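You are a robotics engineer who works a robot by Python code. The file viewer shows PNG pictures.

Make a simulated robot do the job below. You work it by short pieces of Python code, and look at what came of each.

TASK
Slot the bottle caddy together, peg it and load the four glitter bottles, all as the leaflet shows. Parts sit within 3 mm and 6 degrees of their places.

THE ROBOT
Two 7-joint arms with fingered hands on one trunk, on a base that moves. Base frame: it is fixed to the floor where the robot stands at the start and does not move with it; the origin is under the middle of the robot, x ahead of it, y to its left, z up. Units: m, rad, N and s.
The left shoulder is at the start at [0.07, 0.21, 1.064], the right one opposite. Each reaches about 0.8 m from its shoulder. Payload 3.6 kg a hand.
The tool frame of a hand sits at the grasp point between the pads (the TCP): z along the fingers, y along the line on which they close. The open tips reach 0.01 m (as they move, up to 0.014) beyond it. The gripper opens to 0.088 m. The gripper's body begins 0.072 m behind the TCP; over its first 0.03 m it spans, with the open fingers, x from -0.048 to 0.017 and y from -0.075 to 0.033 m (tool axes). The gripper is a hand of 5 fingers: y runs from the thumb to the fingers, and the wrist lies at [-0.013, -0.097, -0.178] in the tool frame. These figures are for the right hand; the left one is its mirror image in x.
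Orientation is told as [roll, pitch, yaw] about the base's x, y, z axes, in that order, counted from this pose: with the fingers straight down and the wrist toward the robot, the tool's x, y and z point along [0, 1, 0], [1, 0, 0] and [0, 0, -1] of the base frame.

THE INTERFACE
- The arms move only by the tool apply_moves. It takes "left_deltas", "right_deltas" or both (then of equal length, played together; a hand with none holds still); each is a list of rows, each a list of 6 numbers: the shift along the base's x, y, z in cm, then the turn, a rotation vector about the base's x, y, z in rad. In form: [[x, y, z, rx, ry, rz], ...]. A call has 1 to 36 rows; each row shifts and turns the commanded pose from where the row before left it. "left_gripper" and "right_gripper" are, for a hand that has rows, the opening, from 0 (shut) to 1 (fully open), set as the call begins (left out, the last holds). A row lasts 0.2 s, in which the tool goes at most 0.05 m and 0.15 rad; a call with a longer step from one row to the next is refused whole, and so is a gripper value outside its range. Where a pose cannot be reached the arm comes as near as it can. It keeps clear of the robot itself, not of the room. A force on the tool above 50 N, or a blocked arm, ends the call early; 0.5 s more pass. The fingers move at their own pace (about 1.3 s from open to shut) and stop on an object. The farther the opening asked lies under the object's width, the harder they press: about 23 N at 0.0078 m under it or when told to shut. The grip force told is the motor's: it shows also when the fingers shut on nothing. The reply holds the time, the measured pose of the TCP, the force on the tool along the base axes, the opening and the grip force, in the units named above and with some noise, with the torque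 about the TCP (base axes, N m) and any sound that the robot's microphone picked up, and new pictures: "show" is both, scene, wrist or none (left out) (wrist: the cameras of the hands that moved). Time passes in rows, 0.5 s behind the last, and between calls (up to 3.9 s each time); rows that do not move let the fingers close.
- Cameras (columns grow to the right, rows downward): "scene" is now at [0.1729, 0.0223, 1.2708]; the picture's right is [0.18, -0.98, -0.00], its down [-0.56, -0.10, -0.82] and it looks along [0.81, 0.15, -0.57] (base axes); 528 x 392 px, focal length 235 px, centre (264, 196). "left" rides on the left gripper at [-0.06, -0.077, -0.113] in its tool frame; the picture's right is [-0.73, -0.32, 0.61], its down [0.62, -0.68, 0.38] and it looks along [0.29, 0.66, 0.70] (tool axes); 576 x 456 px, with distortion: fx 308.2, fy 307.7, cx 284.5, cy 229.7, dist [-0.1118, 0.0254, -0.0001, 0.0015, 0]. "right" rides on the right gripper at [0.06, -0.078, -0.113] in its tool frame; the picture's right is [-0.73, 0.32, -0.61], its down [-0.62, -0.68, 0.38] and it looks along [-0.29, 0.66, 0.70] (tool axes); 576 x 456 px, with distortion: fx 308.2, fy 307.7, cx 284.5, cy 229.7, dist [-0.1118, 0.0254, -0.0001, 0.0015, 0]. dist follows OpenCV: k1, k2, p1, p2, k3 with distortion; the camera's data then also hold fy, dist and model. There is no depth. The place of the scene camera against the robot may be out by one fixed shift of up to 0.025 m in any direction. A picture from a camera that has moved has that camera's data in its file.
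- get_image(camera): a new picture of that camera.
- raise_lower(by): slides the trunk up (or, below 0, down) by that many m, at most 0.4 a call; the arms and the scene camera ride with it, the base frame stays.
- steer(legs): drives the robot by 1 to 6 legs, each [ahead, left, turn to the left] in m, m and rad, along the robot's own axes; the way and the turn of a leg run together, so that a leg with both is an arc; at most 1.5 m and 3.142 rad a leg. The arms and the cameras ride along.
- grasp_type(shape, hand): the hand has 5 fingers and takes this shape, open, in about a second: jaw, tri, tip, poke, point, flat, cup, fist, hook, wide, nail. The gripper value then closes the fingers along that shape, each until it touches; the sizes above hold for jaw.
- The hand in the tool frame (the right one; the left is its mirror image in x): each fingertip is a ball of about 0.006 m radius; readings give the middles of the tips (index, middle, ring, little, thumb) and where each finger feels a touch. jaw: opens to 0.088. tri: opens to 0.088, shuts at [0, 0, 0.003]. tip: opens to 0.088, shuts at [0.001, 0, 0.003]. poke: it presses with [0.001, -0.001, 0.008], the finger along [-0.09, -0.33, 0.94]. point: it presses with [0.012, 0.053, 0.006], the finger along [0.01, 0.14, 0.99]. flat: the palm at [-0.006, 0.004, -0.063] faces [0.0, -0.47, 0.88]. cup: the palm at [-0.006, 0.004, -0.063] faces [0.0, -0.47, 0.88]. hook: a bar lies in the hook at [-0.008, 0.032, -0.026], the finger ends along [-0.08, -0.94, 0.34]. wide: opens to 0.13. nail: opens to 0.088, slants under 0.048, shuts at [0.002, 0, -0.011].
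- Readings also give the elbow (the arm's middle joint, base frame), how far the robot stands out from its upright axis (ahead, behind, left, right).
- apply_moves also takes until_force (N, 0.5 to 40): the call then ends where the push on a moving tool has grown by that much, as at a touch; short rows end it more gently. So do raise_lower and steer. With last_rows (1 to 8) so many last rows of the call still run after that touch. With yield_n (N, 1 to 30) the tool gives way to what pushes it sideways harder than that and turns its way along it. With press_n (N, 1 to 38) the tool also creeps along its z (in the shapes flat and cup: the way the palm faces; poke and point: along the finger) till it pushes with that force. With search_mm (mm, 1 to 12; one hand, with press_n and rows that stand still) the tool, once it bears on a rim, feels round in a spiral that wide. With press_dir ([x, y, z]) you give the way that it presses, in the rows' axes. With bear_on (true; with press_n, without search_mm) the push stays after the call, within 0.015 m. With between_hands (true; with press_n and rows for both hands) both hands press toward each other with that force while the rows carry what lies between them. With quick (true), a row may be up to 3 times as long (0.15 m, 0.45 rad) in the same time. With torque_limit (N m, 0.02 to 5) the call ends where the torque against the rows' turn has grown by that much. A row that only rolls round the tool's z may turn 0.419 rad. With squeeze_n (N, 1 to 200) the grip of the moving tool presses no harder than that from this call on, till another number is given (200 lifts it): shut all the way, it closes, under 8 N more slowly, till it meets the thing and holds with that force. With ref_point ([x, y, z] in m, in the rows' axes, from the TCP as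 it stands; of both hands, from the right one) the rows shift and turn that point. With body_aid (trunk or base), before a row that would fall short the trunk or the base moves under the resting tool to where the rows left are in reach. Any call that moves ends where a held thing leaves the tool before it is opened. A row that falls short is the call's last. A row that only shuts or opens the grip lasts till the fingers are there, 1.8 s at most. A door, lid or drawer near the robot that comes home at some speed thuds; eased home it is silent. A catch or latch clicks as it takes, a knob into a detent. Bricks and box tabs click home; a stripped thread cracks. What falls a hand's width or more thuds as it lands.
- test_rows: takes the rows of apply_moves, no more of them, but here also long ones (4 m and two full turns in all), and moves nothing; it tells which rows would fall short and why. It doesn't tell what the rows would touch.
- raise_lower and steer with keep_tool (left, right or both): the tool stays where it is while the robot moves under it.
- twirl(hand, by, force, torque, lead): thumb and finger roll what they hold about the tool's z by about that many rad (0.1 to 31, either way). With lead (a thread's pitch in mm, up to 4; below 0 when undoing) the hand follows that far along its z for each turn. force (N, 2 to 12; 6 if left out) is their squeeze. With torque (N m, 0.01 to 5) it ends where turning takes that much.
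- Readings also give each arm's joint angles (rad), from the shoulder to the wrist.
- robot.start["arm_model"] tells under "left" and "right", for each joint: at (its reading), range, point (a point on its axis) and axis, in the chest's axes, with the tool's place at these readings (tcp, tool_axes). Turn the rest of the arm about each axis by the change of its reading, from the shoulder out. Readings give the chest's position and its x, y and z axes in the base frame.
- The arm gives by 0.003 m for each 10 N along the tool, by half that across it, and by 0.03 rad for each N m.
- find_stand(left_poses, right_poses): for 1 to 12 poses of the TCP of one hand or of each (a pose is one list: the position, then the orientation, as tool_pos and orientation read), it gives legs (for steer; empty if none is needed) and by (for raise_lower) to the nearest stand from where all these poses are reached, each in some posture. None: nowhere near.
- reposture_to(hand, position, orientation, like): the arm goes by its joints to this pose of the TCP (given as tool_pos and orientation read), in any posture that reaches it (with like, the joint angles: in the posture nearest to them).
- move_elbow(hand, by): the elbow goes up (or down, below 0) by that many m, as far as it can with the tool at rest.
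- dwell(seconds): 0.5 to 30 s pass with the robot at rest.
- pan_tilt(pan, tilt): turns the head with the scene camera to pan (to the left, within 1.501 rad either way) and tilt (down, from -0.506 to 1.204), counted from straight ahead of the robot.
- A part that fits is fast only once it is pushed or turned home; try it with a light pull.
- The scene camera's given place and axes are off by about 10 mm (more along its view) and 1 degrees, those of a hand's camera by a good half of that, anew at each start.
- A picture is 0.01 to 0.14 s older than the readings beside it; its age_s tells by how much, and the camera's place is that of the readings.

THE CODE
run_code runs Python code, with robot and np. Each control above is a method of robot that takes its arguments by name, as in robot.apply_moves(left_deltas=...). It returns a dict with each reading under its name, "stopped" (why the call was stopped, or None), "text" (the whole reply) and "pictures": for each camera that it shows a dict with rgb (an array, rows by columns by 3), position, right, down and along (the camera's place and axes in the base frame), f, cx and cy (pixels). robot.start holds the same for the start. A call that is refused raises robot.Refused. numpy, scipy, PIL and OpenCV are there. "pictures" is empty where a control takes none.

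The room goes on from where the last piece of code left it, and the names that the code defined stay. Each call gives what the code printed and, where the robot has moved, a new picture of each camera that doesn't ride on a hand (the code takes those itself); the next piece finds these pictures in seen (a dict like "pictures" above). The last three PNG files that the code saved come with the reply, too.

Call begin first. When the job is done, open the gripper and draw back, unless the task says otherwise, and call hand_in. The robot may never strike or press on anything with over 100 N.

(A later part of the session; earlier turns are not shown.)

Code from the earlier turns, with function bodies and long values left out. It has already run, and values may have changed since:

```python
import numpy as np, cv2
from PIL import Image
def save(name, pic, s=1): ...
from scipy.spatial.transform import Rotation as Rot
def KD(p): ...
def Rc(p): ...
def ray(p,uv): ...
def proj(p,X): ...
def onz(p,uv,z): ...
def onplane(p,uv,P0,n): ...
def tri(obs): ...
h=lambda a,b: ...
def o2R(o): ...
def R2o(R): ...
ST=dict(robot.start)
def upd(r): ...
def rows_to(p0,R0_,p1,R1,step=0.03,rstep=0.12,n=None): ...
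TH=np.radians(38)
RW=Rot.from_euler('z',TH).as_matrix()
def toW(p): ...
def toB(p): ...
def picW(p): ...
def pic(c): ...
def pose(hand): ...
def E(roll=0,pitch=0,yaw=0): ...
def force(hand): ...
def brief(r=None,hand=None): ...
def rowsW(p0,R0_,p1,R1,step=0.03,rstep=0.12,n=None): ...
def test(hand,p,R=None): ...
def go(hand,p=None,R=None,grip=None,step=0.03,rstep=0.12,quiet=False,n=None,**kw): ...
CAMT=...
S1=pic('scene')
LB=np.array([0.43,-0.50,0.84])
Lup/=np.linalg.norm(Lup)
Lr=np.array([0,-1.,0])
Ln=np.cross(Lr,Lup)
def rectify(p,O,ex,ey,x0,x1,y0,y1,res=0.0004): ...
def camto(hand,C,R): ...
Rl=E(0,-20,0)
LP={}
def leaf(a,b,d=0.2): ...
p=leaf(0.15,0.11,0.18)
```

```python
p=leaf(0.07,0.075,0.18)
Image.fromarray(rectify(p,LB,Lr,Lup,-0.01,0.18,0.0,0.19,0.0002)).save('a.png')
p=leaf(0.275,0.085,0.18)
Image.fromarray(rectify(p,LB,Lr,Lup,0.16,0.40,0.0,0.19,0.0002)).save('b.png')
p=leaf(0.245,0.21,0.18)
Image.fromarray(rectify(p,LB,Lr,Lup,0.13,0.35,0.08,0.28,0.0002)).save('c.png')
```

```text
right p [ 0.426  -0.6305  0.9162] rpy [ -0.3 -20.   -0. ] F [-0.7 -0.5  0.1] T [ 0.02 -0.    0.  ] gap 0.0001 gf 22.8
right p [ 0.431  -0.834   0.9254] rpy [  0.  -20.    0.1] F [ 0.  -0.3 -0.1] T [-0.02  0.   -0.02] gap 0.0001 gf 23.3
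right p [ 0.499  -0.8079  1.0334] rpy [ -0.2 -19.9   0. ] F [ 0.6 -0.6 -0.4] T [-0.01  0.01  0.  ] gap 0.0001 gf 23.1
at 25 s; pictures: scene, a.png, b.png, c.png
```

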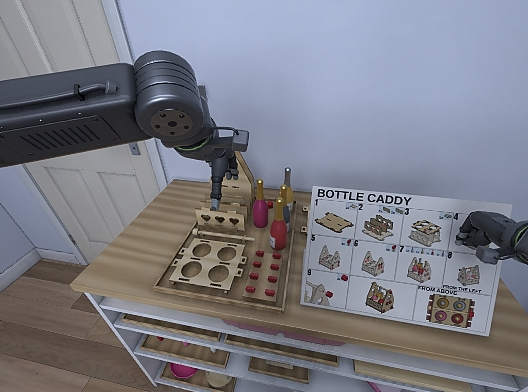

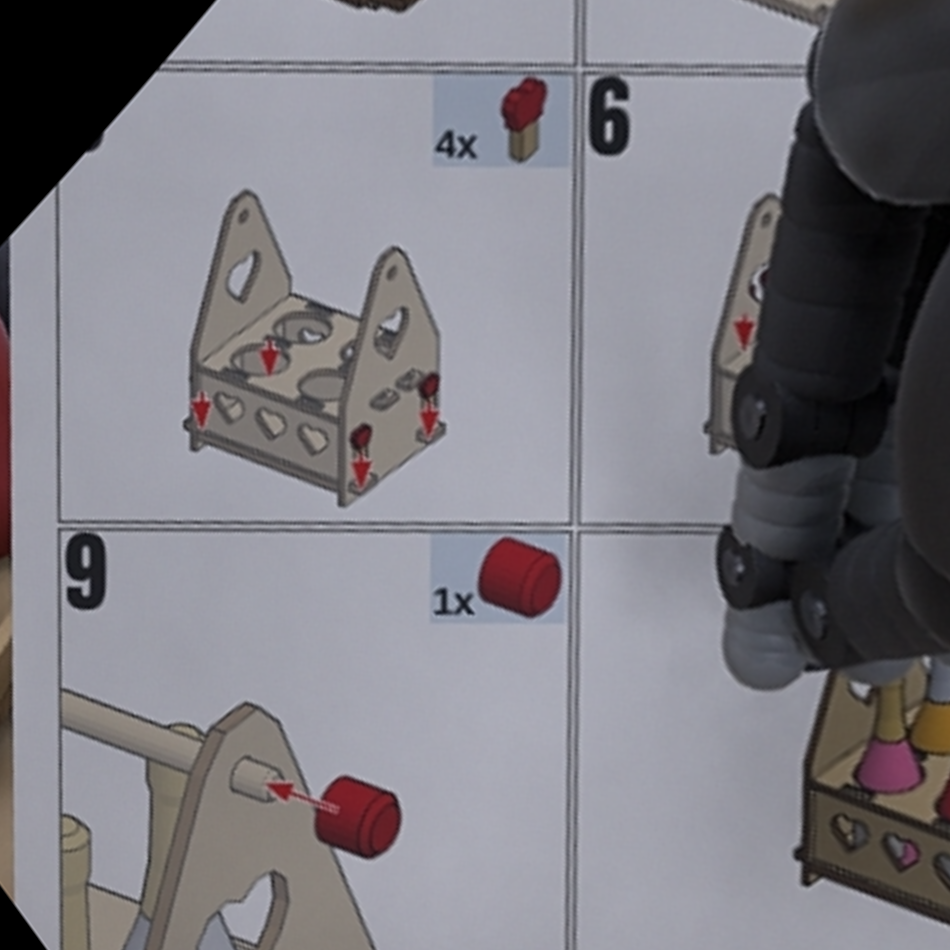

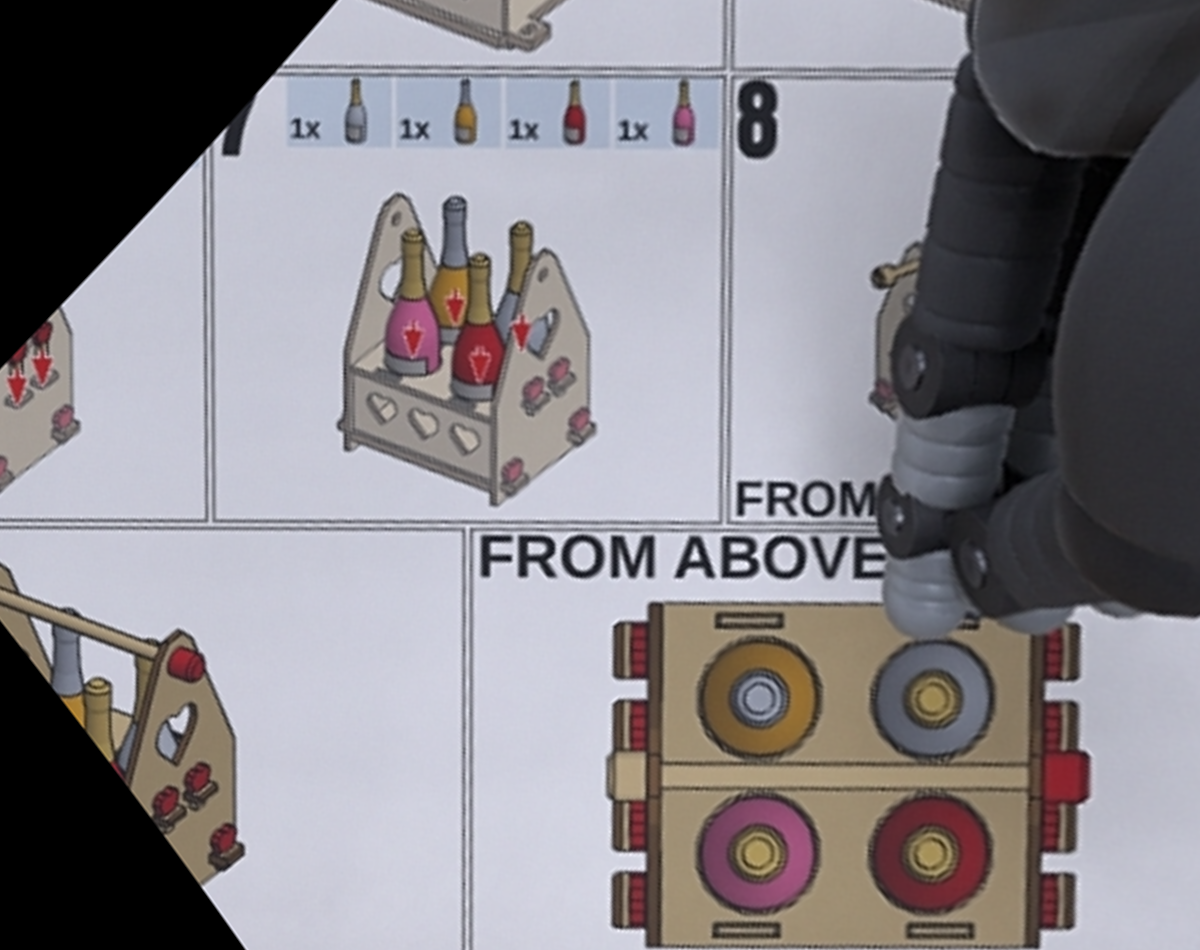

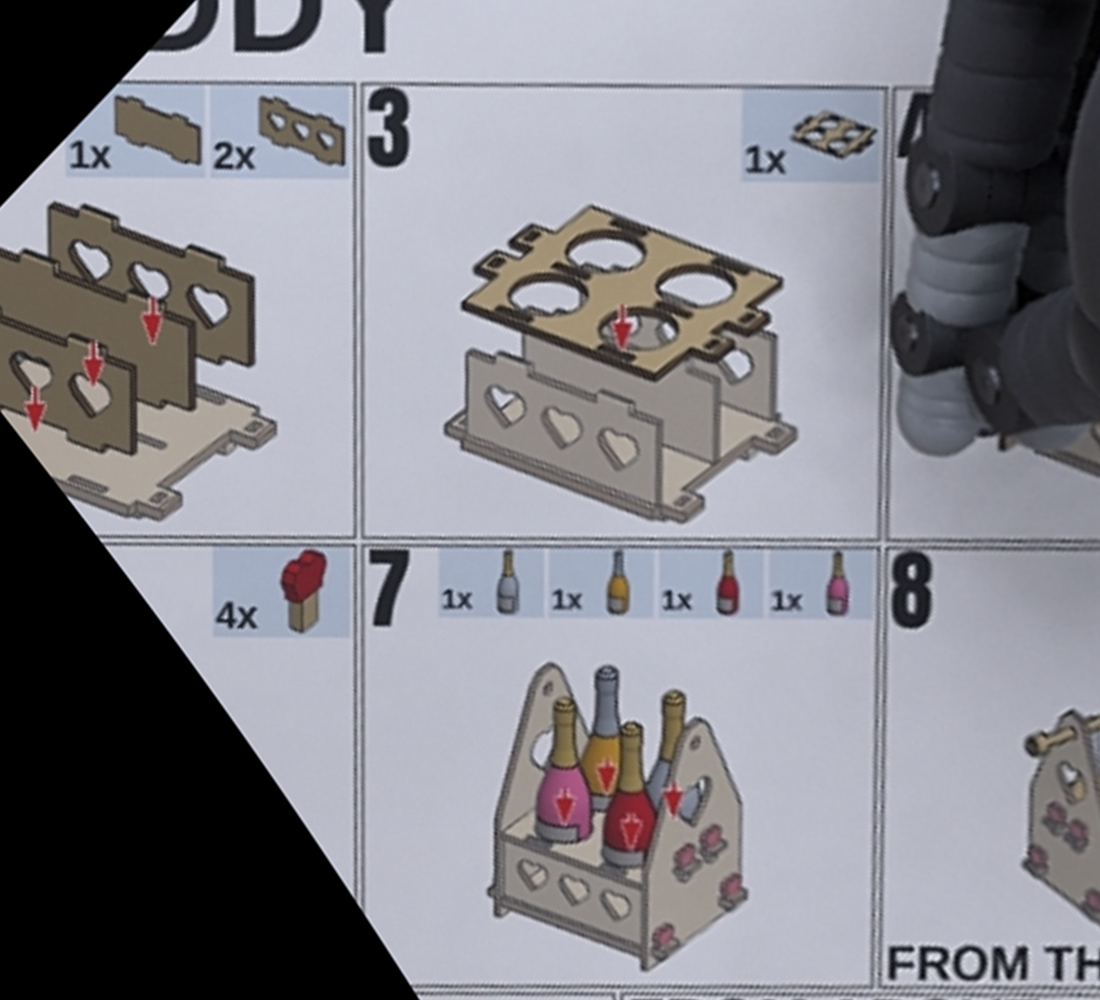

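```python
go('right',[0.42,-0.75,1.12],Rl)
r=upd(robot.raise_lower(by=0.12))
go('right',[0.60,-0.70,1.22],E(0,0,0))
p=pic('right');save('a.png',p,2);RB1=p
r=upd(robot.pan_tilt(pan=0.0,tilt=0.75))
S2=pic('scene');save('s.png',S2,2)
print(ST['right_joint angles'],ST['right_elbow'])
```

```text
right p [ 0.4186 -0.7481  1.1222] rpy [  0.3 -20.   -0. ] F [0.2 0.2 0.1] T [-0.   -0.04  0.01] gap 0.0001 gf 23.3
right p [ 0.5977 -0.7007  1.221 ] rpy [ 0.1 -0.1  0.1] F [-0.1 -0.2 -0.2] T [ 0.04 -0.02  0.  ] gap 0.0001 gf 22.8
[1.763, 0.627, -1.599, 1.285, 1.279, -1.185, 0.721] [0.7315, -0.5312, 1.3597]
at 31 s; pictures: scene, a.png, s.png
```

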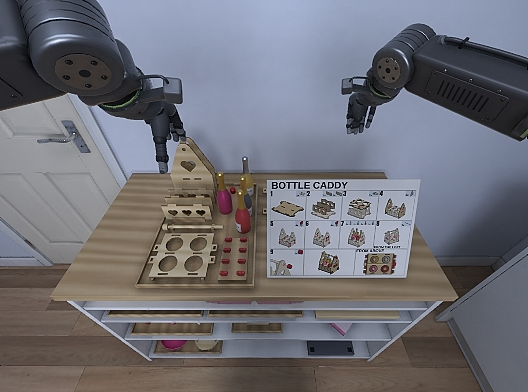

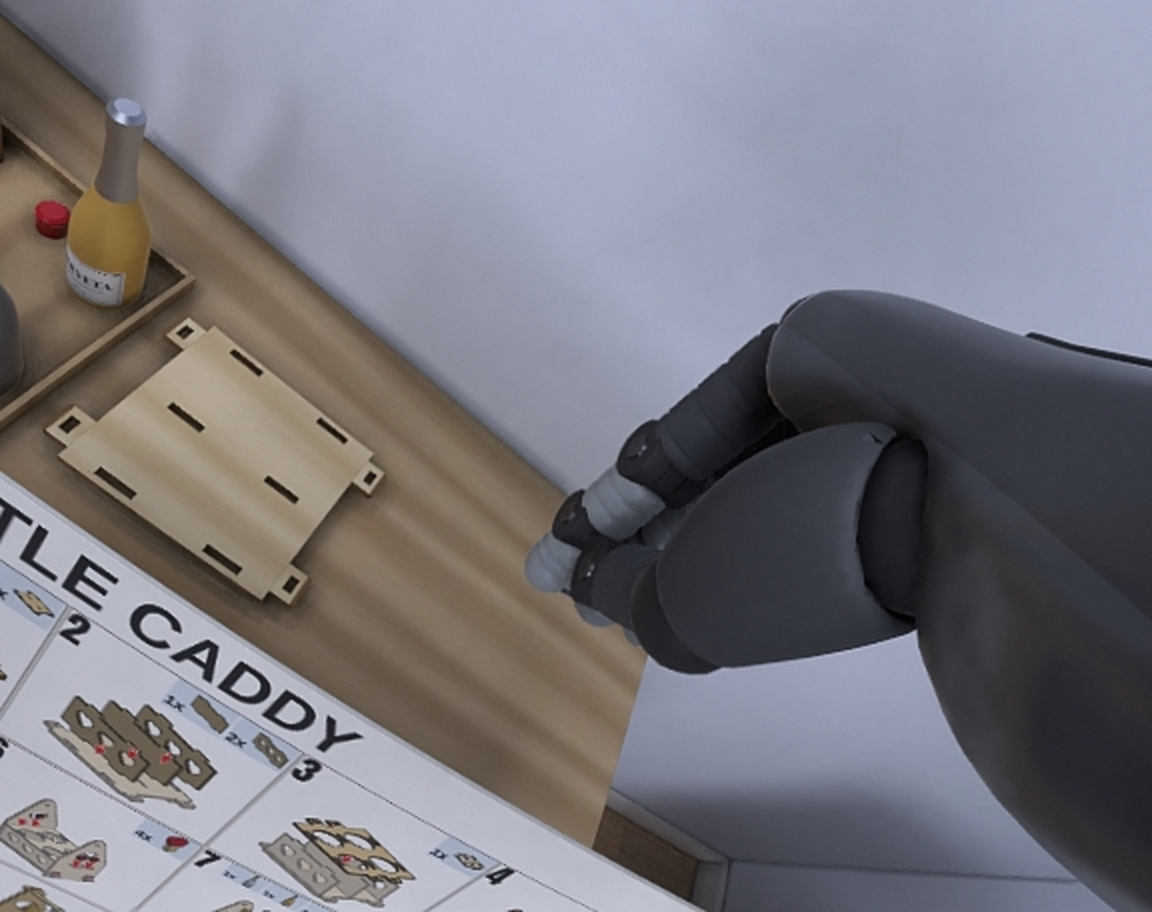

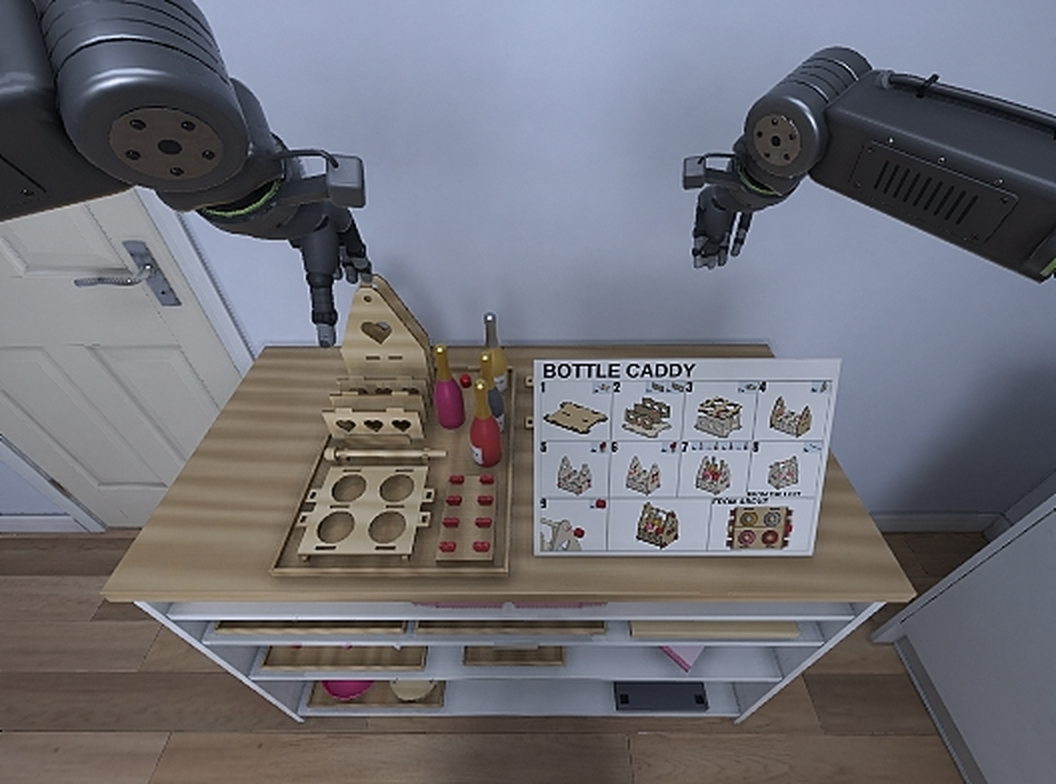

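```python
import pickle
def snap(hand,settle=True):
    # picture with the tool pose that belongs to it
    if settle: upd(robot.dwell(seconds=0.5))
    p=pic(hand); t,Rt=CAMT[hand]
    R=Rc(p)@Rt.T; P=p['position']-R@t
    p['tP'],p['tR']=pose(hand); p['tP2'],p['tR2']=P,R; p['hand']=hand
    return p
go('right',[0.42,-0.72,1.20],E(0,-15,0))
upd(robot.raise_lower(by=-0.1))
CAL={'right':[],'left':[]}
def calview(hand,rpy,a,b,d):
    R=E(*rpy); T=LB+a*Lr+b*Lup
    s=1 if hand=='right' else -1
    dirc=R@CAMT[hand][1]@np.array([-0.25*s,0.1,1]);dirc/=np.linalg.norm(dirc)
    C=T-d*dirc; P=camto(hand,C,R)
    cl=(P-LB)@Ln
    t=test(hand,P,R)
    if cl<0.05 or not t.startswith('every'):
        print('skip',rpy,P,cl,t[:200]);return
    go(hand,P,R,quiet=True); p=snap(hand);CAL[hand].append(p)
    print(rpy,P,round(cl,3),p['tP']-P,p['tP2']-p['tP'],np.degrees(Rot.from_matrix(p['tR2']@p['tR'].T).as_rotvec()))
for rpy,a,b,d in [((0,-20,0),0.2,0.14,0.28),((0,-20,30),0.2,0.14,0.28),((20,-25,30),0.2,0.14,0.28),((-20,-25,20),0.2,0.14,0.28),((-25,-35,0),0.2,0.14,0.28),((-15,-20,-25),0.22,0.14,0.28),((25,-20,-10),0.22,0.14,0.28),((0,-50,0),0.2,0.16,0.28),((30,-45,20),0.2,0.16,0.28),((0,-5,15),0.2,0.12,0.28)]:
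    calview('right',rpy,a,b,d)
def sheet(ps,name,cols=4,s=0.5):
    ims=[cv2.resize(p['rgb'].astype(np.uint8),None,fx=s,fy=s,interpolation=cv2.INTER_AREA) if isinstance(p,dict) else p for p in ps]
    while len(ims)%cols: ims.append(np.zeros_like(ims[0]))
    Image.fromarray(np.vstack([np.hstack(ims[i:i+cols]) for i in range(0,len(ims),cols)])).save(name)
sheet(CAL['right'],'a.png')
```

```text
right p [ 0.4221 -0.7191  1.2   ] rpy [  0.1 -15.   -0.1] F [ 0.6  0.1 -0.3] T [-0.   -0.04  0.03] gap 0.0001 gf 23.1
(0, -20, 0) [ 0.4027 -0.7155  1.057 ] 0.137 [-0.0003  0.0004  0.001 ] [-0.0002 -0.0013 -0.001 ] [-0.0047  0.1569 -0.151 ]
(0, -20, 30) [ 0.4239 -0.7636  1.057 ] 0.118 [-0.0002 -0.      0.0011] [ 0.002  -0.001  -0.0015] [-0.1119  0.183  -0.0833]
(20, -25, 30) [ 0.4427 -0.8015  1.0362] 0.092 [ 0.0006  0.0003 -0.0012] [ 0.0013 -0.0029 -0.0016] [-0.1489  0.2393 -0.0949]
skip (-20, -25, 20) [ 0.3923 -0.71    1.0458] 0.13959652127231317 right hand would fall short: row 6 (row 6: joint 4 at its end (1 is at the shoulder); short by 0.003 m and 0.017 rad; the last pose is in reach with the trunk moved by 0.05 m; with body_aid the robot 
(-25, -35, 0) [ 0.3839 -0.6608  1.0234] 0.135 [ 0.0004 -0.0002 -0.002 ] [-0.0009 -0.0014  0.0002] [ 0.133   0.1803 -0.1149]
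skip (-15, -20, -25) [ 0.4196 -0.6616  1.0567] 0.12195168513580239 right hand would fall short: row 2, 3, 4 (row 2: the arm would meet the robot's body; short by 0.012 m and 0.105 rad; another posture of the arm reaches the last pose; with body_aid the robot looks fo
skip (25, -20, -10) [ 0.3987 -0.7699  1.0398] 0.1309401204516458 right hand would fall short: row 3, 4, 5, 6 (row 3: joint 4, 6 at its end (1 is at the shoulder); short by 0.017 m and 0.14 rad; another posture of the arm reaches the last pose; with body_aid the rob
skip (0, -50, 0) [ 0.3778 -0.7155  1.0108] 0.13368327018583392 right hand would fall short: row 3 (row 3: joint 4 at its end (1 is at the shoulder); short by 0.012 m and 0.105 rad; another posture of the arm reaches the last pose; with body_aid the robot looks fo
(30, -45, 20) [ 0.4318 -0.8111  1.0051] 0.085 [-0.0015 -0.0014  0.0005] [ 0.0019 -0.0026 -0.0002] [-0.0816  0.1467 -0.0816]
(0, -5, 15) [ 0.4274 -0.7335  1.0626] 0.118 [-0.0014  0.002   0.002 ] [ 0.0014 -0.0017 -0.0018] [-0.078   0.1704 -0.0916]
at 54 s; pictures: scene, a.png
```

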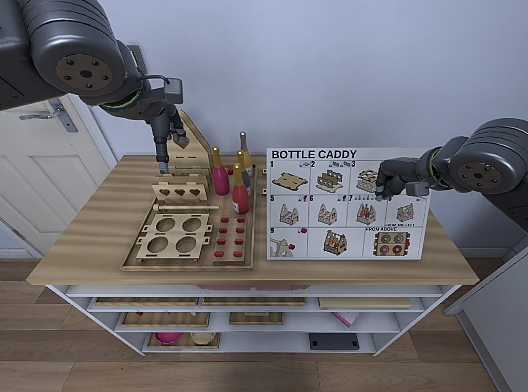

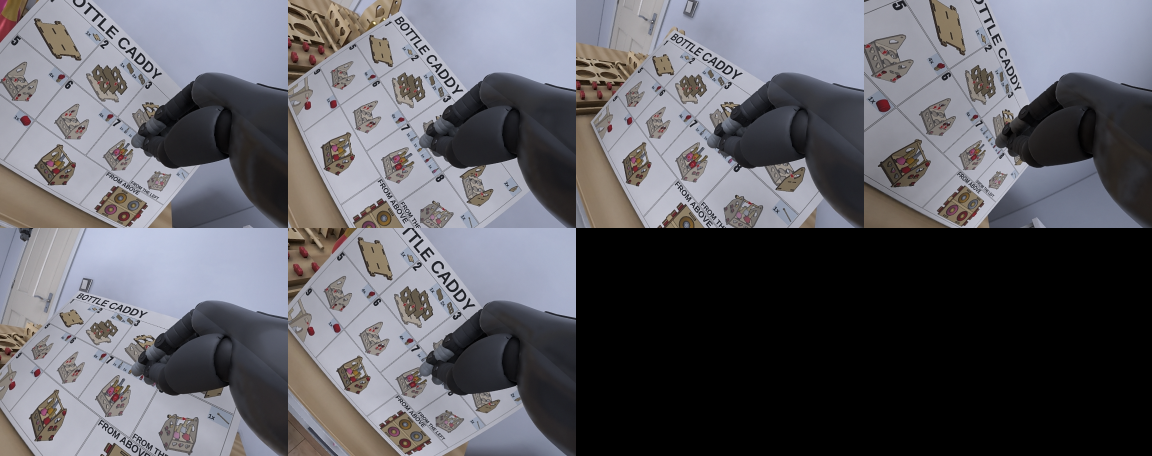

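```python
import time
t0=time.time()
A=[];B=[]
for i in range(10):
    p=snap('right'); A.append(np.r_[p['tP']*1000,np.degrees(R2o(p['tR']))]);B.append(np.r_[p['tP2']*1000,np.degrees(R2o(p['tR2']))])
print(np.array(A).round(2));print(np.array(B).round(2)); print(time.time()-t0)
print(robot.dwell(seconds=0.5)['text'])
```

```text
[[ 426.01 -731.56 1064.6     0.11   -5.21   15.34]
 [ 426.09 -731.63 1064.6     0.11   -5.21   15.34]
 [ 426.09 -731.63 1064.6     0.11   -5.21   15.34]
 [ 426.09 -731.63 1064.6     0.11   -5.21   15.34]
 [ 426.09 -731.63 1064.6     0.11   -5.21   15.34]
 [ 426.09 -731.63 1064.6     0.11   -5.21   15.34]
 [ 426.09 -731.63 1064.6     0.11   -5.21   15.34]
 [ 426.09 -731.63 1064.6     0.11   -5.21   15.34]
 [ 426.09 -731.63 1064.6     0.11   -5.21   15.34]
 [ 426.09 -731.63 1064.6     0.11   -5.21   15.34]]
[[ 427.48 -733.14 1062.66    0.09   -5.03   15.25]
 [ 427.48 -733.15 1062.66    0.08   -5.02   15.25]
 [ 427.48 -733.15 1062.66    0.08   -5.02   15.25]
 [ 427.48 -733.15 1062.66    0.08   -5.02   15.25]
 [ 427.48 -733.15 1062.66    0.08   -5.02   15.25]
 [ 427.48 -733.14 1062.66    0.08   -5.03   15.25]
 [ 427.48 -733.15 1062.66    0.08   -5.02   15.25]
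 [ 427.48 -733.15 1062.66    0.08   -5.02   15.25]
 [ 427.48 -733.15 1062.66    0.08   -5.02   15.25]
 [ 427.48 -733.15 1062.66    0.08   -5.02   15.25]]
19.763550519943237
time: 59.6
left_tool_pos: [0.5435, -0.0015, 1.1728]
left_orientation: [-0.001, 0.005, 0.664]
left_force: [-0.2, 0.7, -0.5]
left_mean force: [-0.09, -0.03, 0.23]
left_wrist_torque: [0.0, 0.01, 0.05]
left_finger_gap: 0.0874
left_gripper_force: 0.0
left_shape: jaw
left_fingertips: [[-0.0049, 0.0492, 0.0024], [0.0082, 0.0495, 0.0028], [0.0234, 0.0502, -0.0001], [0.0367, 0.0481, -0.0155], [0.0, -0.0504, 0.0013]]
left_joint angles: [2.072, 0.885, -1.695, 2.025, 1.382, -1.401, 1.162]
left_elbow: [0.1876, 0.0548, 1.3116]
right_tool_pos: [0.7862, -0.3142, 1.0646]
right_orientation: [0.002, -0.091, 0.931]
right_force: [0.3, 0.4, 0.5]
right_mean force: [0.11, -0.07, 0.21]
right_wrist_torque: [0.0, 0.02, -0.04]
right_finger_gap: 0.0001
right_gripper_force: 23.0
right_shape: jaw
right_fingertips: [[0.0058, -0.0017, 0.0018], [-0.0101, 0.0013, 0.0031], [-0.0235, 0.0027, -0.0003], [-0.0361, 0.0049, -0.0102], [-0.0024, 0.0057, -0.0023]]
right_joint angles: [0.82, 1.019, -0.583, 2.154, 0.995, -1.412, 0.579]
right_elbow: [0.6966, -0.6764, 1.1096]
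trunk travel left (down, up): [-0.746, 0.194]
robot x, y, heading: [0.2446, -0.4439, 0.667]
stands out: [0.57, 0.267, 0.494, 0.541]
chest position: [0.248, -0.4417, 1.2113]
chest axes: [[0.787, 0.6169, -0.0026], [-0.6169, 0.787, 0.0003], [0.0022, 0.0014, 1.0]]
head pan, tilt: [0.002, 0.749]
at 60 s; pictures: scene
```

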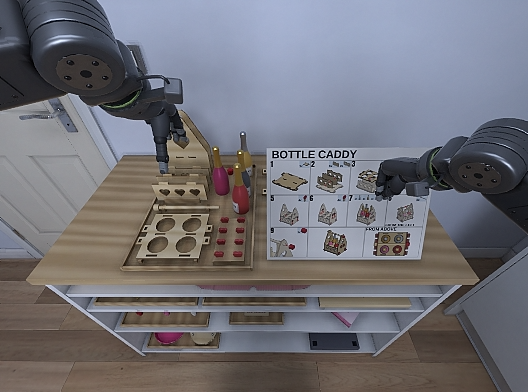

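```python
from scipy.optimize import least_squares
from scipy.sparse import lil_matrix
def gray(im): return cv2.cvtColor(im.astype(np.uint8),cv2.COLOR_RGB2GRAY)
RES=0.0005
def handmask(p):
    g=gray(p['rgb']); m=(cv2.GaussianBlur(g,(0,0),5)<85).astype(np.uint8)
    return m
def leaffeats(p):
    im=gray(rectify(p,LB,Lr,Lup,-0.01,0.43,-0.01,0.31,RES))
    q=dict(p); m=np.full(p['rgb'].shape,255,np.uint8); m[:6]=0;m[-6:]=0;m[:,:6]=0;m[:,-6:]=0
    if p.get('hand','right')=='right': cv2.fillPoly(m,[np.array([[250,280],[385,140],[576,140],[576,456],[450,456],[450,330],[320,345]])],(0,0,0))
    elif p['hand']=='left': cv2.fillPoly(m,[np.array([[320,280],[185,140],[0,140],[0,456],[120,456],[120,330],[250,345]])],(0,0,0))
    q['rgb']=m; mk=rectify(q,LB,Lr,Lup,-0.01,0.43,-0.01,0.31,RES)[...,0]
    mk=cv2.erode((mk>250).astype(np.uint8),np.ones((21,21)))
    mk[:40]=0;mk[-40:]=0;mk[:,:40]=0;mk[:,-40:]=0
    return im,mk
def r2X(xy): return LB+(-0.01+xy[:,:1]*RES)*Lr+(0.31-xy[:,1:]*RES)*Lup
views=[dict(p,hand='right') for p in LP.values()]+CAL['right']
FE=[leaffeats(p) for p in views]
sift=cv2.SIFT_create()
KP=[sift.detectAndCompute(im,mk) for im,mk in FE]
bf=cv2.BFMatcher()
def matchpair(i,j,FE,KP):
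    (k1,d1),(k2,d2)=KP[i],KP[j]
    if d1 is None or d2 is None: return None
    ms=[m for m,n in bf.knnMatch(d1,d2,k=2) if m.distance<0.75*n.distance]
    a=np.array([k1[m.queryIdx].pt for m in ms]).reshape(-1,2);b=np.array([k2[m.trainIdx].pt for m in ms]).reshape(-1,2)
    ok=np.linalg.norm(a-b,axis=1)<60; a=a[ok];b=b[ok]
    if len(a)<15:return None
    H,inl=cv2.findHomography(a,b,cv2.RANSAC,1.2)
    if H is None: return None
    inl=inl[:,0]>0
    if inl.sum()<15:return None
    return a[inl],b[inl]
M=[]
for i in range(len(views)):
    for j in range(i+1,len(views)):
        m=matchpair(i,j,FE,KP)
        if m is not None: M.append((i,j,proj(views[i],r2X(m[0])),proj(views[j],r2X(m[1]))))
print(len(M),sum(len(m[2]) for m in M))
def campose(p,x):
    R=Rc(p); return p['position']+R@x[:3], R@Rot.from_rotvec(x[3:6]).as_matrix()
def nrm(p,uv):
    return ray(p,uv)@Rc(p)
MN=[(i,j,nrm(views[i],a),nrm(views[j],b)) for i,j,a,b in M]
def resid(x,free=False):
    n=Ln+x[6]*Lr+x[7]*Lup; P0=LB+0.2*Lr+0.15*Lup+x[8]*Ln
    cp=[]
    for k,p in enumerate(views):
        C,R=campose(p,x[:6])
        if free:
            C=C+x[9+6*k:12+6*k];R=Rot.from_rotvec(x[12+6*k:15+6*k]).as_matrix()@R
        cp.append((C,R))
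    out=[]
    for i,j,a,b in MN:
        X=[]
        for (C,R),v in((cp[i],a),(cp[j],b)):
            w=v@R.T; X.append(C+w*(((P0-C)@n)/(w@n))[:,None])
        d=(X[0]-X[1])*1000; out+= [d@Lr,d@Lup]
    out=np.concatenate(out)
    if free: out=np.r_[out,(x[9:].reshape(-1,6)/np.array([.001]*3+[.002]*3)).ravel()*0.5]
    return out
s=least_squares(resid,np.zeros(9),x_scale=0.001)
print(s.x,np.sqrt(np.mean(resid(np.zeros(9))**2)),np.sqrt(np.mean(s.fun**2)))
s2=least_squares(resid,np.r_[s.x,np.zeros(6*len(views))],x_scale=0.001,args=(True,))
print(s2.x[:9],np.sqrt(np.mean(s2.fun**2)));print((s2.x[9:].reshape(-1,6)*1000).round(2))
```

```text
77 22098
[-0.0031  0.0042  0.0118  0.0008 -0.003  -0.0087  0.0081 -0.0239 -0.0051] 3.6507150996630346 0.9769022114112352
[-0.0052  0.0078  0.0176  0.0033 -0.0024 -0.0091  0.0086 -0.0254 -0.0037] 0.1548582514666428
[[-1.32 -2.77 -0.01  0.29  1.62 -0.19]
 [-1.66  3.98 -0.24  1.59 -0.22  3.38]
 [ 0.24  5.27  2.37  1.41 -1.48  0.41]
 [ 0.94 -1.38  1.78 -0.62  0.97 -1.11]
 [ 0.54 -4.48  3.01  0.37  0.51 -0.08]
 [ 0.17  1.38  3.    1.68  0.09  0.55]
 [-1.39  1.57 -1.69 -1.49  1.05  0.13]
 [ 1.25 -2.19 -1.96 -1.03 -1.58 -0.11]
 [ 0.15 -1.02 -1.69  0.69 -0.2  -0.69]
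 [ 0.01  1.43 -0.41 -0.23 -0.02  0.28]
 [ 0.29 -1.37 -1.28 -1.6  -1.22 -1.09]
 [-1.21 -0.01 -1.22 -0.18  0.42 -0.67]
 [ 1.99 -0.43 -1.65 -0.81  0.04 -0.5 ]]
at 60 s; pictures: none, as the robot has not moved
```

```python
def mkres(views,MN,basefn,prior=(0.001,0.002),sub=1):
    def resid(x,free=False):
        n=Ln+x[6]*Lr+x[7]*Lup; P0=LB+0.2*Lr+0.15*Lup+x[8]*Ln
        cp=[]
        for k,p in enumerate(views):
            C,R=basefn(p); C=C+R@x[:3];R=R@Rot.from_rotvec(x[3:6]).as_matrix()
            if free:
                C=C+x[9+6*k:12+6*k];R=Rot.from_rotvec(x[12+6*k:15+6*k]).as_matrix()@R
            cp.append((C,R))
        out=[]
        for i,j,a,b in MN:
            a=a[::sub];b=b[::sub]
            C,R=cp[i];w=a@R.T;X=C+w*(((P0-C)@n)/(w@n))[:,None]
            C,R=cp[j];Xc=(X-C)@R
            out.append(((Xc[:,:2]/Xc[:,2:]-b[:,:2]/b[:,2:])*308).ravel())
        out=np.concatenate(out)
        if free: out=np.r_[out,(x[9:].reshape(-1,6)/np.array([prior[0]]*3+[prior[1]]*3)).ravel()*0.7]
        return out
    return resid
given=lambda p:(p['position'],Rc(p))
f=mkres(views,MN,given,sub=3)
s=least_squares(f,np.zeros(9),x_scale=0.001);print(s.x,np.sqrt(np.mean(s.fun**2)))
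s2=least_squares(f,np.r_[s.x,np.zeros(6*len(views))],x_scale=0.001,args=(True,))
print(s2.x[:9],np.sqrt(np.mean(s2.fun**2)));print((s2.x[9:].reshape(-1,6)*1000).round(2))
v2=views[7:];MN2=[(i-7,j-7,a,b) for i,j,a,b in MN if i>=7]
fromtool=lambda p:(p['tP']+p['tR']@CAMT[p['hand']][0],p['tR']@CAMT[p['hand']][1])
for fn in(given,fromtool):
    f=mkres(v2,MN2,fn)
    s=least_squares(f,np.zeros(9),x_scale=0.001);print(s.x,np.sqrt(np.mean(s.fun**2)))
    s2=least_squares(f,np.r_[s.x,np.zeros(6*len(v2))],x_scale=0.001,args=(True,))
    print(s2.x[:9],np.sqrt(np.mean(s2.fun**2)));print((s2.x[9:].reshape(-1,6)*1000).round(2))
```

```text
[-0.0027  0.0039  0.0117  0.0007 -0.0031 -0.008   0.0096 -0.0228 -0.0048] 1.2703452014315628
[-0.0024  0.0041  0.0119  0.0031 -0.0022 -0.0087  0.0084 -0.0253 -0.0048] 0.19919279365803855
[[-0.28 -0.16  0.81  0.52  1.53  0.24]
 [-0.1  -0.68  0.36  0.54 -0.94  1.69]
 [ 0.46  0.47  0.69  1.25 -1.33  0.07]
 [ 0.99  0.36 -0.14 -0.55  1.05 -0.94]
 [ 0.07 -0.14  0.07  0.32  0.45 -0.03]
 [-0.14 -0.67  0.41  1.57  0.67  0.23]
 [ 0.4   0.24 -0.97 -1.23  1.1   0.32]
 [-0.09 -0.56 -0.49 -0.92 -1.78  0.07]
 [-0.23 -1.29 -0.19  0.84 -0.09 -0.45]
 [-0.22  1.24  0.49 -0.02 -0.12  0.54]
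 [-0.7   0.41 -0.54 -1.58 -0.83 -0.92]
 [-0.69  0.62 -0.89 -0.14  0.4  -0.49]
 [ 0.55  0.18  0.38 -0.5   0.15 -0.23]]
[-0.0005  0.0012 -0.0078  0.0011  0.0013 -0.0172  0.0119 -0.0237 -0.0058] 0.9991091728377636
[ 0.001   0.0031 -0.0019  0.0037 -0.0013 -0.0078  0.0091 -0.0258 -0.0054] 0.20387667567512438
[[ 0.17 -0.63 -0.15 -0.14 -0.94  0.37]
 [-0.04 -1.42  0.01  0.94  0.06 -0.28]
 [ 0.03  0.95  0.55  0.08 -0.14  1.1 ]
 [-0.39  0.6  -0.33 -0.5  -0.   -1.3 ]
 [-0.09  0.25  0.07 -0.15  0.16 -0.17]
 [ 0.32  0.26 -0.16 -0.02  0.72  0.05]]
[-0.0009  0.0029  0.0127 -0.0021 -0.0031 -0.0153  0.0111 -0.0253 -0.0038] 0.7489354762599831
[ 0.0007  0.0036  0.0138  0.0007 -0.0024 -0.0078  0.0099 -0.0263 -0.0039] 0.2038666285617159
[[-0.33  0.31 -0.47 -0.2  -1.54 -0.19]
 [ 0.5  -0.97 -0.73  0.48  0.13  0.33]
 [-0.4   0.06  0.75 -0.6   0.81  0.52]
 [-0.52  0.16  0.1   0.83  0.58 -0.5 ]
 [ 0.    0.32  0.41  0.1  -0.64 -0.92]
 [ 0.75  0.13 -0.06 -0.25  0.44  0.54]]
at 60 s; pictures: none, as the robot has not moved
```

```python
r=upd(robot.steer(legs=[[-0.10,0,0]])); brief(r); print(ST['robot x, y, heading'])
for rpy,a,b,d in [((0,-20,0),0.1,0.12,0.24),((0,-20,0),0.33,0.16,0.24),((-20,-25,20),0.2,0.14,0.28),((-40,-35,10),0.25,0.14,0.26),((-50,-45,25),0.25,0.14,0.26),((-15,-20,-25),0.25,0.14,0.28),((0,-50,0),0.2,0.16,0.28),((25,-20,-10),0.22,0.14,0.28),((40,-35,-10),0.2,0.14,0.28),((55,-35,0),0.15,0.14,0.28),((60,-20,20),0.12,0.14,0.28),((20,-10,40),0.15,0.14,0.28),((-20,-30,50),0.15,0.14,0.26),((-45,-40,60),0.15,0.14,0.26),((0,-20,0),0.2,0.14,0.22)]:
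    calview('right',rpy,a,b,d)
sheet(CAL['right'][6:],'a.png',5,0.4)
```

```text
left p [ 0.3239 -0.3342  1.1729] rpy [-0.1  0.2  0.2] F [ 0.5 -0.2 -0.2] T [ 0.    0.   -0.01] gap 0.0874 gf 0.1
right p [ 0.3258 -0.7308  1.0629] rpy [-0.1 -5.3 15.6] F [ 0.5 -0.2 -0.1] T [-0.01  0.01  0.03] gap 0.0001 gf 22.9
[0.1648, -0.5071, 0.663]
(0, -20, 0) [ 0.4225 -0.622   1.0146] 0.098 [-0.0016  0.0021  0.0001] [ 0.0007 -0.0019  0.0001] [ 0.0553  0.0674 -0.1713]
(0, -20, 0) [ 0.4434 -0.852   1.0487] 0.098 [-0.001  -0.0056  0.0007] [-0.001  -0.0009 -0.0006] [ 0.0989  0.1718 -0.1103]
(-20, -25, 20) [ 0.3923 -0.71    1.0458] 0.14 [ 0.0033  0.0058 -0.0011] [-0.0011 -0.0005  0.0009] [ 0.0643 -0.0419 -0.2765]
(-40, -35, 10) [ 0.3982 -0.712   1.0084] 0.115 [ 0.0009 -0.0011  0.002 ] [-0.0031 -0.0017 -0.0011] [ 0.2475  0.0213 -0.1347]
(-50, -45, 25) [ 0.3861 -0.7258  0.983 ] 0.112 [-0.0012 -0.0016  0.0007] [ 0.0008 -0.0011  0.0001] [ 0.0929 -0.027  -0.187 ]
skip (-15, -20, -25) [ 0.4196 -0.6916  1.0567] 0.12195168513580239 right hand would fall short: row 6 (row 6: the arm would meet the robot's body; short by 0.015 m and 0.14 rad; another posture of the arm reaches the last pose; with body_aid the robot looks for a pla
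(0, -50, 0) [ 0.3778 -0.7155  1.0108] 0.134 [ 0.0001  0.0008 -0.0023] [-0.0011 -0.0019  0.0008] [ 0.0999  0.1878 -0.179 ]
(25, -20, -10) [ 0.3987 -0.7699  1.0398] 0.131 [-0.0011 -0.0019 -0.0004] [ 0.0007 -0.0004 -0.0007] [ 0.1053  0.14   -0.1669]
(40, -35, -10) [ 0.3889 -0.7742  0.9954] 0.116 [0.0008 0.0002 0.0003] [-0.0008 -0.0009 -0.0023] [ 0.1209  0.1297 -0.0216]
(55, -35, 0) [ 0.419  -0.7621  0.9733] 0.079 [0.0016 0.0026 0.0006] [-0.0006 -0.0021 -0.0031] [-0.0562  0.2004 -0.0676]
skip (60, -20, 20) [ 0.4733 -0.7552  0.9852] 0.03883973493531477 every row is in reach
right fingertips at the last pose, as now bent (base frame): [[0.833, -0.305, 0.988], [0.842, -0.303, 0.976], [0.852, -0.304, 0.967], [0.867, -0.309, 0.962], [0.843, -0.302, 0.98
(20, -10, 40) [ 0.4791 -0.7454  1.0602] 0.073 [-0.0005  0.0013  0.0005] [ 0.001  -0.0021 -0.0019] [-0.1884  0.2725 -0.0092]
(-20, -30, 50) [ 0.4246 -0.7129  1.0281] 0.103 [-0.0006 -0.0021 -0.0014] [-0.0001 -0.0016  0.001 ] [-0.0631  0.0962 -0.1546]
(-45, -40, 60) [ 0.3993 -0.7023  0.9958] 0.108 [-0.0006  0.0003 -0.0004] [-0.0006 -0.002   0.0009] [ 0.0199  0.1609 -0.1208]
(0, -20, 0) [ 0.448  -0.7253  1.019 ] 0.078 [-0.0002 -0.0003 -0.0009] [ 0.0001 -0.0016  0.0012] [ 0.1101  0.1343 -0.1685]
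at 93 s; pictures: scene, a.png
```

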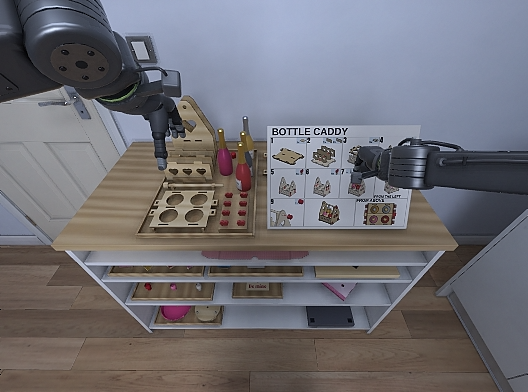

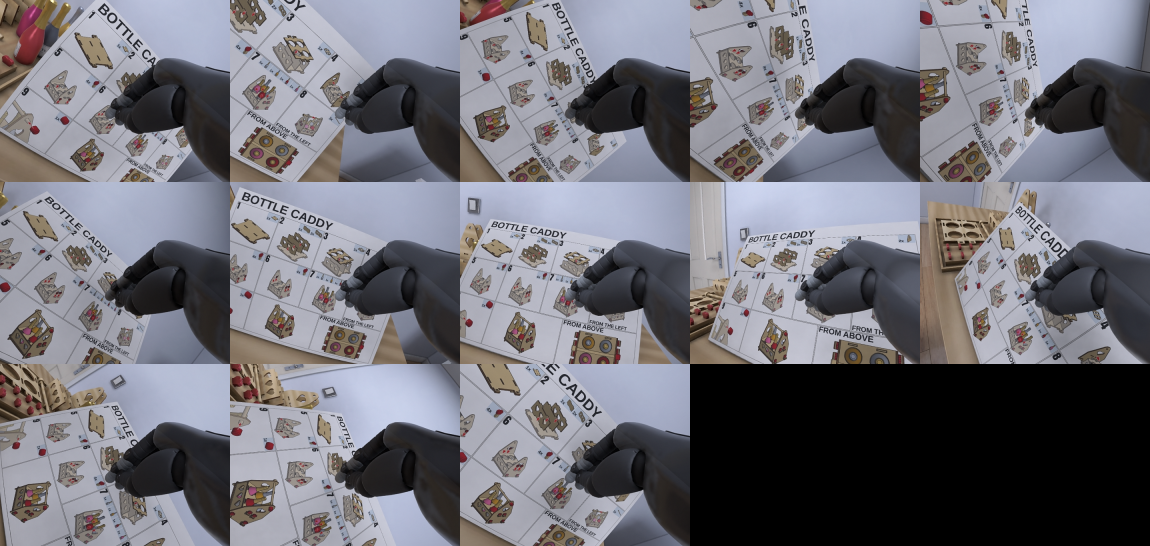

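```python
go('right',[0.30,-0.85,1.10],E(0,-20,0))
go('left',[0.30,-0.45,1.12],E(0,-20,0),grip=0)
for rpy,a,b,d in [((0,-20,0),0.15,0.14,0.28),((0,-20,0),0.1,0.12,0.22),((0,-20,0),0.24,0.18,0.22),((0,-20,-30),0.2,0.14,0.28),((-20,-25,-30),0.2,0.14,0.28),((20,-25,-20),0.15,0.14,0.28),((40,-35,-10),0.12,0.14,0.26),((50,-45,-25),0.12,0.14,0.26),((15,-20,15),0.12,0.14,0.26),((0,-50,0),0.15,0.16,0.28),((-25,-20,10),0.18,0.14,0.28),((-40,-35,10),0.2,0.14,0.28),((-55,-35,0),0.24,0.14,0.28),((-20,-10,-40),0.24,0.14,0.28),((20,-30,-50),0.24,0.14,0.26),((45,-40,-60),0.24,0.14,0.26),((0,-20,0),0.2,0.14,0.24)]:
    calview('left',rpy,a,b,d)
sheet(CAL['left'],'a.png',6,0.35)
```

```text
right p [ 0.299  -0.8502  1.1011] rpy [  0.2 -20.2  -0.2] F [ 0.9 -0.3 -0.5] T [ 0.01 -0.02 -0.01] gap 0.0001 gf 23.2
left p [ 0.2987 -0.4503  1.1197] rpy [ -0.2 -20.    0.2] F [-0.6 -0.   0.8] T [-0.01 -0.02 -0.04] gap 0.018 gf 0.1
(0, -20, 0) [ 0.404  -0.6367  1.0572] 0.135 [-0.0009  0.0005  0.0004] [-0.0002 -0.0006 -0.0011] [ 0.0443  0.1065 -0.1061]
(0, -20, 0) [ 0.4389 -0.5768  1.0021] 0.077 [ 0.0022  0.0006 -0.0012] [ 0.0004 -0.      0.0007] [ 0.1316  0.0348 -0.1966]
skip (0, -20, 0) [ 0.4702 -0.7168  1.0533] 0.0769766698390265 left hand would fall short: row 4 (row 4: joint 2 at its end (1 is at the shoulder); short by 0.018 m and 0.0 rad; no clear posture reaches the last pose from here; it does with the base 0.1 m ahead a
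(0, -20, -30) [ 0.424  -0.639   1.0572] 0.118 [-0.0001 -0.0005 -0.0007] [-0.0001  0.0001 -0.0008] [ 0.1347  0.1074 -0.1327]
(-20, -25, -30) [ 0.4424 -0.6009  1.0372] 0.092 [0.0005 0.0005 0.0005] [ 0.0011 -0.0006  0.0014] [ 0.0108  0.1883 -0.2034]
(20, -25, -20) [ 0.3931 -0.6425  1.0454] 0.139 [0.0001 0.0001 0.0005] [-0.0007 -0.0011 -0.0013] [ 0.098   0.3944 -0.1072]
skip (40, -35, -10) [ 0.4    -0.6598  1.0078] 0.11319941871373675 left hand would fall short: row 3, 4 (row 3: joint 2, 6 at its end (1 is at the shoulder); short by 0.011 m and 0.122 rad; no clear posture reaches the last pose from here; it does with the base 0.0 m
skip (50, -45, -25) [ 0.3876 -0.6462  0.9826] 0.11059844203104681 left hand would fall short: row 2, 3, 4 (row 2: joint 2, 6 at its end (1 is at the shoulder); short by 0.005 m and 0.052 rad; no clear posture reaches the last pose from here; it does with the base -0
skip (15, -20, 15) [ 0.4249 -0.6534  1.0451] 0.11133740558019309 left hand would fall short: row 3, 4 (row 3: joint 2, 6 at its end (1 is at the shoulder); short by 0.003 m and 0.052 rad; no clear posture reaches the last pose from here; it does with the base 0.0 m
skip (0, -50, 0) [ 0.3789 -0.6367  1.0116] 0.13319625131509544 left hand would fall short: row 4 (row 4: joint 2, 6 at its end (1 is at the shoulder); short by 0.009 m and 0.14 rad; another posture of the arm reaches the last pose; with body_aid the robot looks f
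(-25, -20, 10) [ 0.4001 -0.632   1.0408] 0.13 [-0.0003  0.0006  0.001 ] [-0.0006 -0.0003 -0.0018] [ 0.0816  0.2235 -0.1164]
(-40, -35, 10) [ 0.3896 -0.6276  0.9971] 0.116 [-0.0013 -0.0002  0.0001] [-0.0008 -0.0011 -0.0027] [ 0.0782  0.1215 -0.1398]
(-55, -35, 0) [ 0.4191 -0.6294  0.9754] 0.08 [ 0.002  -0.0005 -0.0003] [-0.0008 -0.001  -0.0008] [ 0.1718  0.0667 -0.2466]
(-20, -10, -40) [ 0.4787 -0.6471  1.061 ] 0.074 [ 0.0001 -0.0003 -0.0004] [ 0.0004 -0.0006 -0.0004] [ 0.1072 -0.0076 -0.2541]
(20, -30, -50) [ 0.4242 -0.6796  1.0279] 0.103 [-0.0017 -0.0003  0.0015] [-0.0013 -0.0011 -0.0015] [ 0.1494  0.1062 -0.0732]
(45, -40, -60) [ 0.3992 -0.6902  0.9953] 0.107 [ 0.0013  0.0008 -0.0016] [-0.0005 -0.0011  0.0003] [0.0822 0.1323 0.0272]
(0, -20, 0) [ 0.4342 -0.6801  1.0318] 0.096 [-0.0002 -0.0016 -0.0001] [-0.0005  0.     -0.0006] [-0.14    0.0865 -0.1519]
at 127 s; pictures: scene, a.png
```

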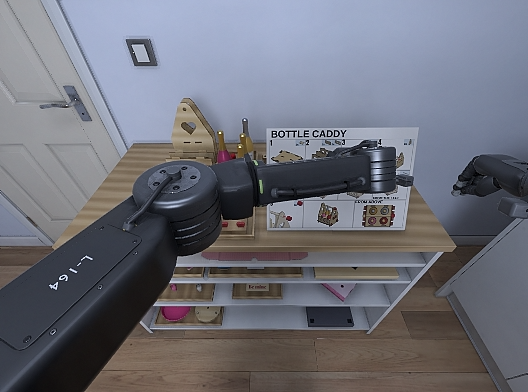

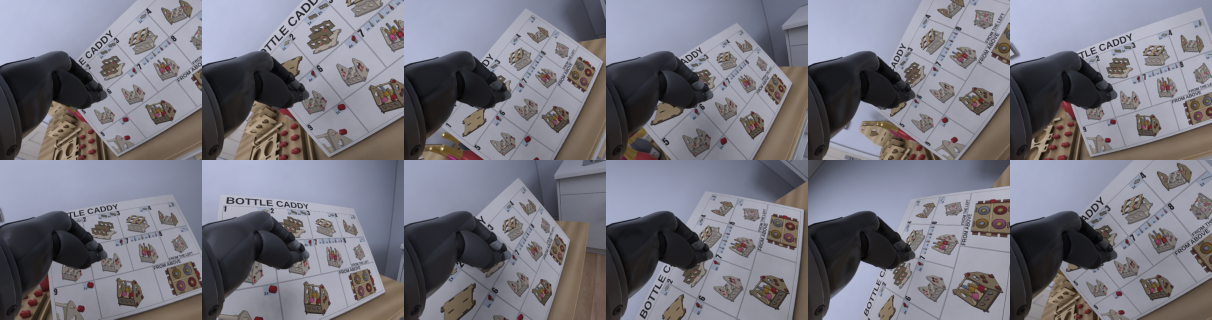

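```python
views=[dict(p,hand='right') for p in LP.values()]+CAL['right']+CAL['left']
FE=[leaffeats(p) for p in views]; KP=[sift.detectAndCompute(im,mk) for im,mk in FE]
I=[];J=[];A=[];B=[]
rng=np.random.default_rng(0)
for i in range(len(views)):
    for j in range(i+1,len(views)):
        m=matchpair(i,j,FE,KP)
        if m is not None:
            k=rng.permutation(len(m[0]))[:20]
            A.append(nrm(views[i],proj(views[i],r2X(m[0][k]))));B.append(nrm(views[j],proj(views[j],r2X(m[1][k]))));I+=[i]*len(k);J+=[j]*len(k)
I=np.array(I);J=np.array(J);A=np.vstack(A);B=np.vstack(B);print(len(I),np.bincount(np.r_[I,J]))
hidx=np.array([0 if p['hand']=='right' else 1 for p in views])
C0=np.array([p['position'] for p in views]);R0s=np.array([Rc(p) for p in views])
def allcams(x):
    hx=x[:12].reshape(2,6)[hidx]; d=x[15:].reshape(-1,6)
    C=C0+np.einsum('nij,nj->ni',R0s,hx[:,:3])+d[:,:3]
    R=Rot.from_rotvec(d[:,3:]).as_matrix()@R0s@Rot.from_rotvec(hx[:,3:]).as_matrix()
    return C,R
def resid(x):
    n=Ln+x[12]*Lr+x[13]*Lup; P0=LB+0.2*Lr+0.15*Lup+x[14]*Ln
    C,R=allcams(x)
    w=np.einsum('nij,nj->ni',R[I],A);X=C[I]+w*(((P0-C[I])@n)/(w@n))[:,None]
    Xc=np.einsum('nji,nj->ni',R[J],X-C[J])
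    return np.r_[((Xc[:,:2]/Xc[:,2:]-B[:,:2]/B[:,2:])*308).ravel(),(x[15:].reshape(-1,6)/np.array([.0007]*3+[.0012]*3)).ravel()*0.4]
s=least_squares(resid,np.zeros(15+6*len(views)),x_scale=0.001,max_nfev=12)
print(s.x[:12].reshape(2,6),s.x[12:15],np.sqrt(np.mean(s.fun**2)))
d=s.x[15:].reshape(-1,6)*1000; print(d.std(0))
Cc,Rcs=allcams(s.x); XS=s.x.copy()
for hd,k in(('right',0),('left',1)):
    ids=[i for i,p in enumerate(views) if p['hand']==hd and 'tP' in p]
    t=np.array([views[i]['tR'].T@(Cc[i]-views[i]['tP']) for i in ids])
    Rm=Rot.from_matrix([views[i]['tR'].T@Rcs[i] for i in ids])
    print(hd,t.mean(0),t.std(0)*1000,(Rm.mean().inv()*Rm).as_rotvec().std(0)*1000)
    e1=np.array([-d[i,:3] for i in ids]); e2=np.array([(views[i]['tP']+views[i]['tR']@t.mean(0)-Cc[i])*1000 for i in ids])
    print(np.c_[e1,e2].round(1)); print(np.corrcoef(e1.ravel(),e2.ravel())[0,1], e1.std(),e2.std(),((e1+e2)/2).std())
```

```text
13980 [740 680 720 740 720 740 740 740 740 740 740 740 740 740 740 740 740 740 740 740 740 720 740 740 740 740 740 700 740 740 740 740 740 740 740 740 740
 740]
[[-0.0017  0.0035  0.0113  0.0025 -0.0016 -0.0101]
 [-0.      0.0063 -0.003   0.0027  0.0089 -0.0041]] [ 0.0076 -0.0253 -0.0044] 0.21995529453229884
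[0.619  0.6392 0.5684 0.727  0.8216 0.6937]
right [ 0.0555 -0.0729 -0.103 ] [0.7098 0.7428 0.8693] [0.9491 1.1315 0.9993]
[[ 0.1  0.4  0.4 -0.3 -0.1  1.1]
 [ 0.4  1.2  0.1 -1.3  0.5  1.2]
 [ 0.4 -1.5 -0.6 -0.5 -0.2 -0.1]
 [ 0.6 -0.1  0.6  0.6 -0.2  0.4]
 [ 0.6 -0.9  0.6 -0.5  0.3 -0.2]
 [-0.1 -0.2 -0.4 -1.7 -0.4  1.3]
 [-0.3  1.1  0.8 -1.5  1.3  0.5]
 [-0.8 -0.   0.3 -0.3 -0.7  0.4]
 [-0.5  1.3 -0.1  0.5 -0.2 -0.4]
 [-1.5 -1.  -0.4  0.9 -0.8  1.1]
 [ 1.5 -0.5  0.3 -0.1 -1.   0.8]
 [ 0.6  0.4  0.5  1.3  0.4 -0.9]
 [ 0.4  0.3 -0.4 -0.8 -0.8 -0.6]
 [-0.1  0.4 -0.7  0.7  0.1  0.5]
 [ 0.2 -0.2 -1.2  1.2  0.8  0.3]
 [ 0.  -0.   0.4 -0.6  0.6  1.3]
 [ 0.5  0.1  0.5  1.4  0.  -0.3]
 [-0.2 -0.   0.2  1.   0.5 -0.4]
 [ 0.2  0.   0.4 -0.4  0.  -1.1]]
0.061877299798927775 0.6182604852298109 0.772421534351156 0.5094067671903703
left [-0.0568 -0.0847 -0.1128] [0.4924 0.5054 0.7214] [1.0529 0.9164 1.1154]
[[-0.6  0.3  0.  -0.5  0.6  0.7]
 [-0.4  0.4  1.2 -0.7  0.1  0.4]
 [-0.4 -0.1 -0.6 -0.5 -0.5 -0.3]
 [ 1.4  0.1  0.7 -0.2  0.1 -1.3]
 [ 0.3 -0.3 -0.7  0.8  0.6 -0.5]
 [-0.2  0.6 -0.1  0.1  0.5  1.1]
 [-0.9 -1.2 -1.2 -0.2 -0.6  1. ]
 [ 0.1 -0.8 -0.   0.5 -0.5  0.3]
 [ 0.7  0.3 -0.2 -0.2  0.6 -0.1]
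 [-1.3 -1.1  0.3 -0.1 -0.1  1.1]
 [ 0.1 -0.5  0.4  0.8  0.6 -0.5]
 [ 0.2  0.3 -0.2  0.7 -0.4 -0.1]]
0.1393251365285422 0.6348347705884589 0.5775850905907105 0.4579281397049389
at 127 s; pictures: none, as the robot has not moved
```

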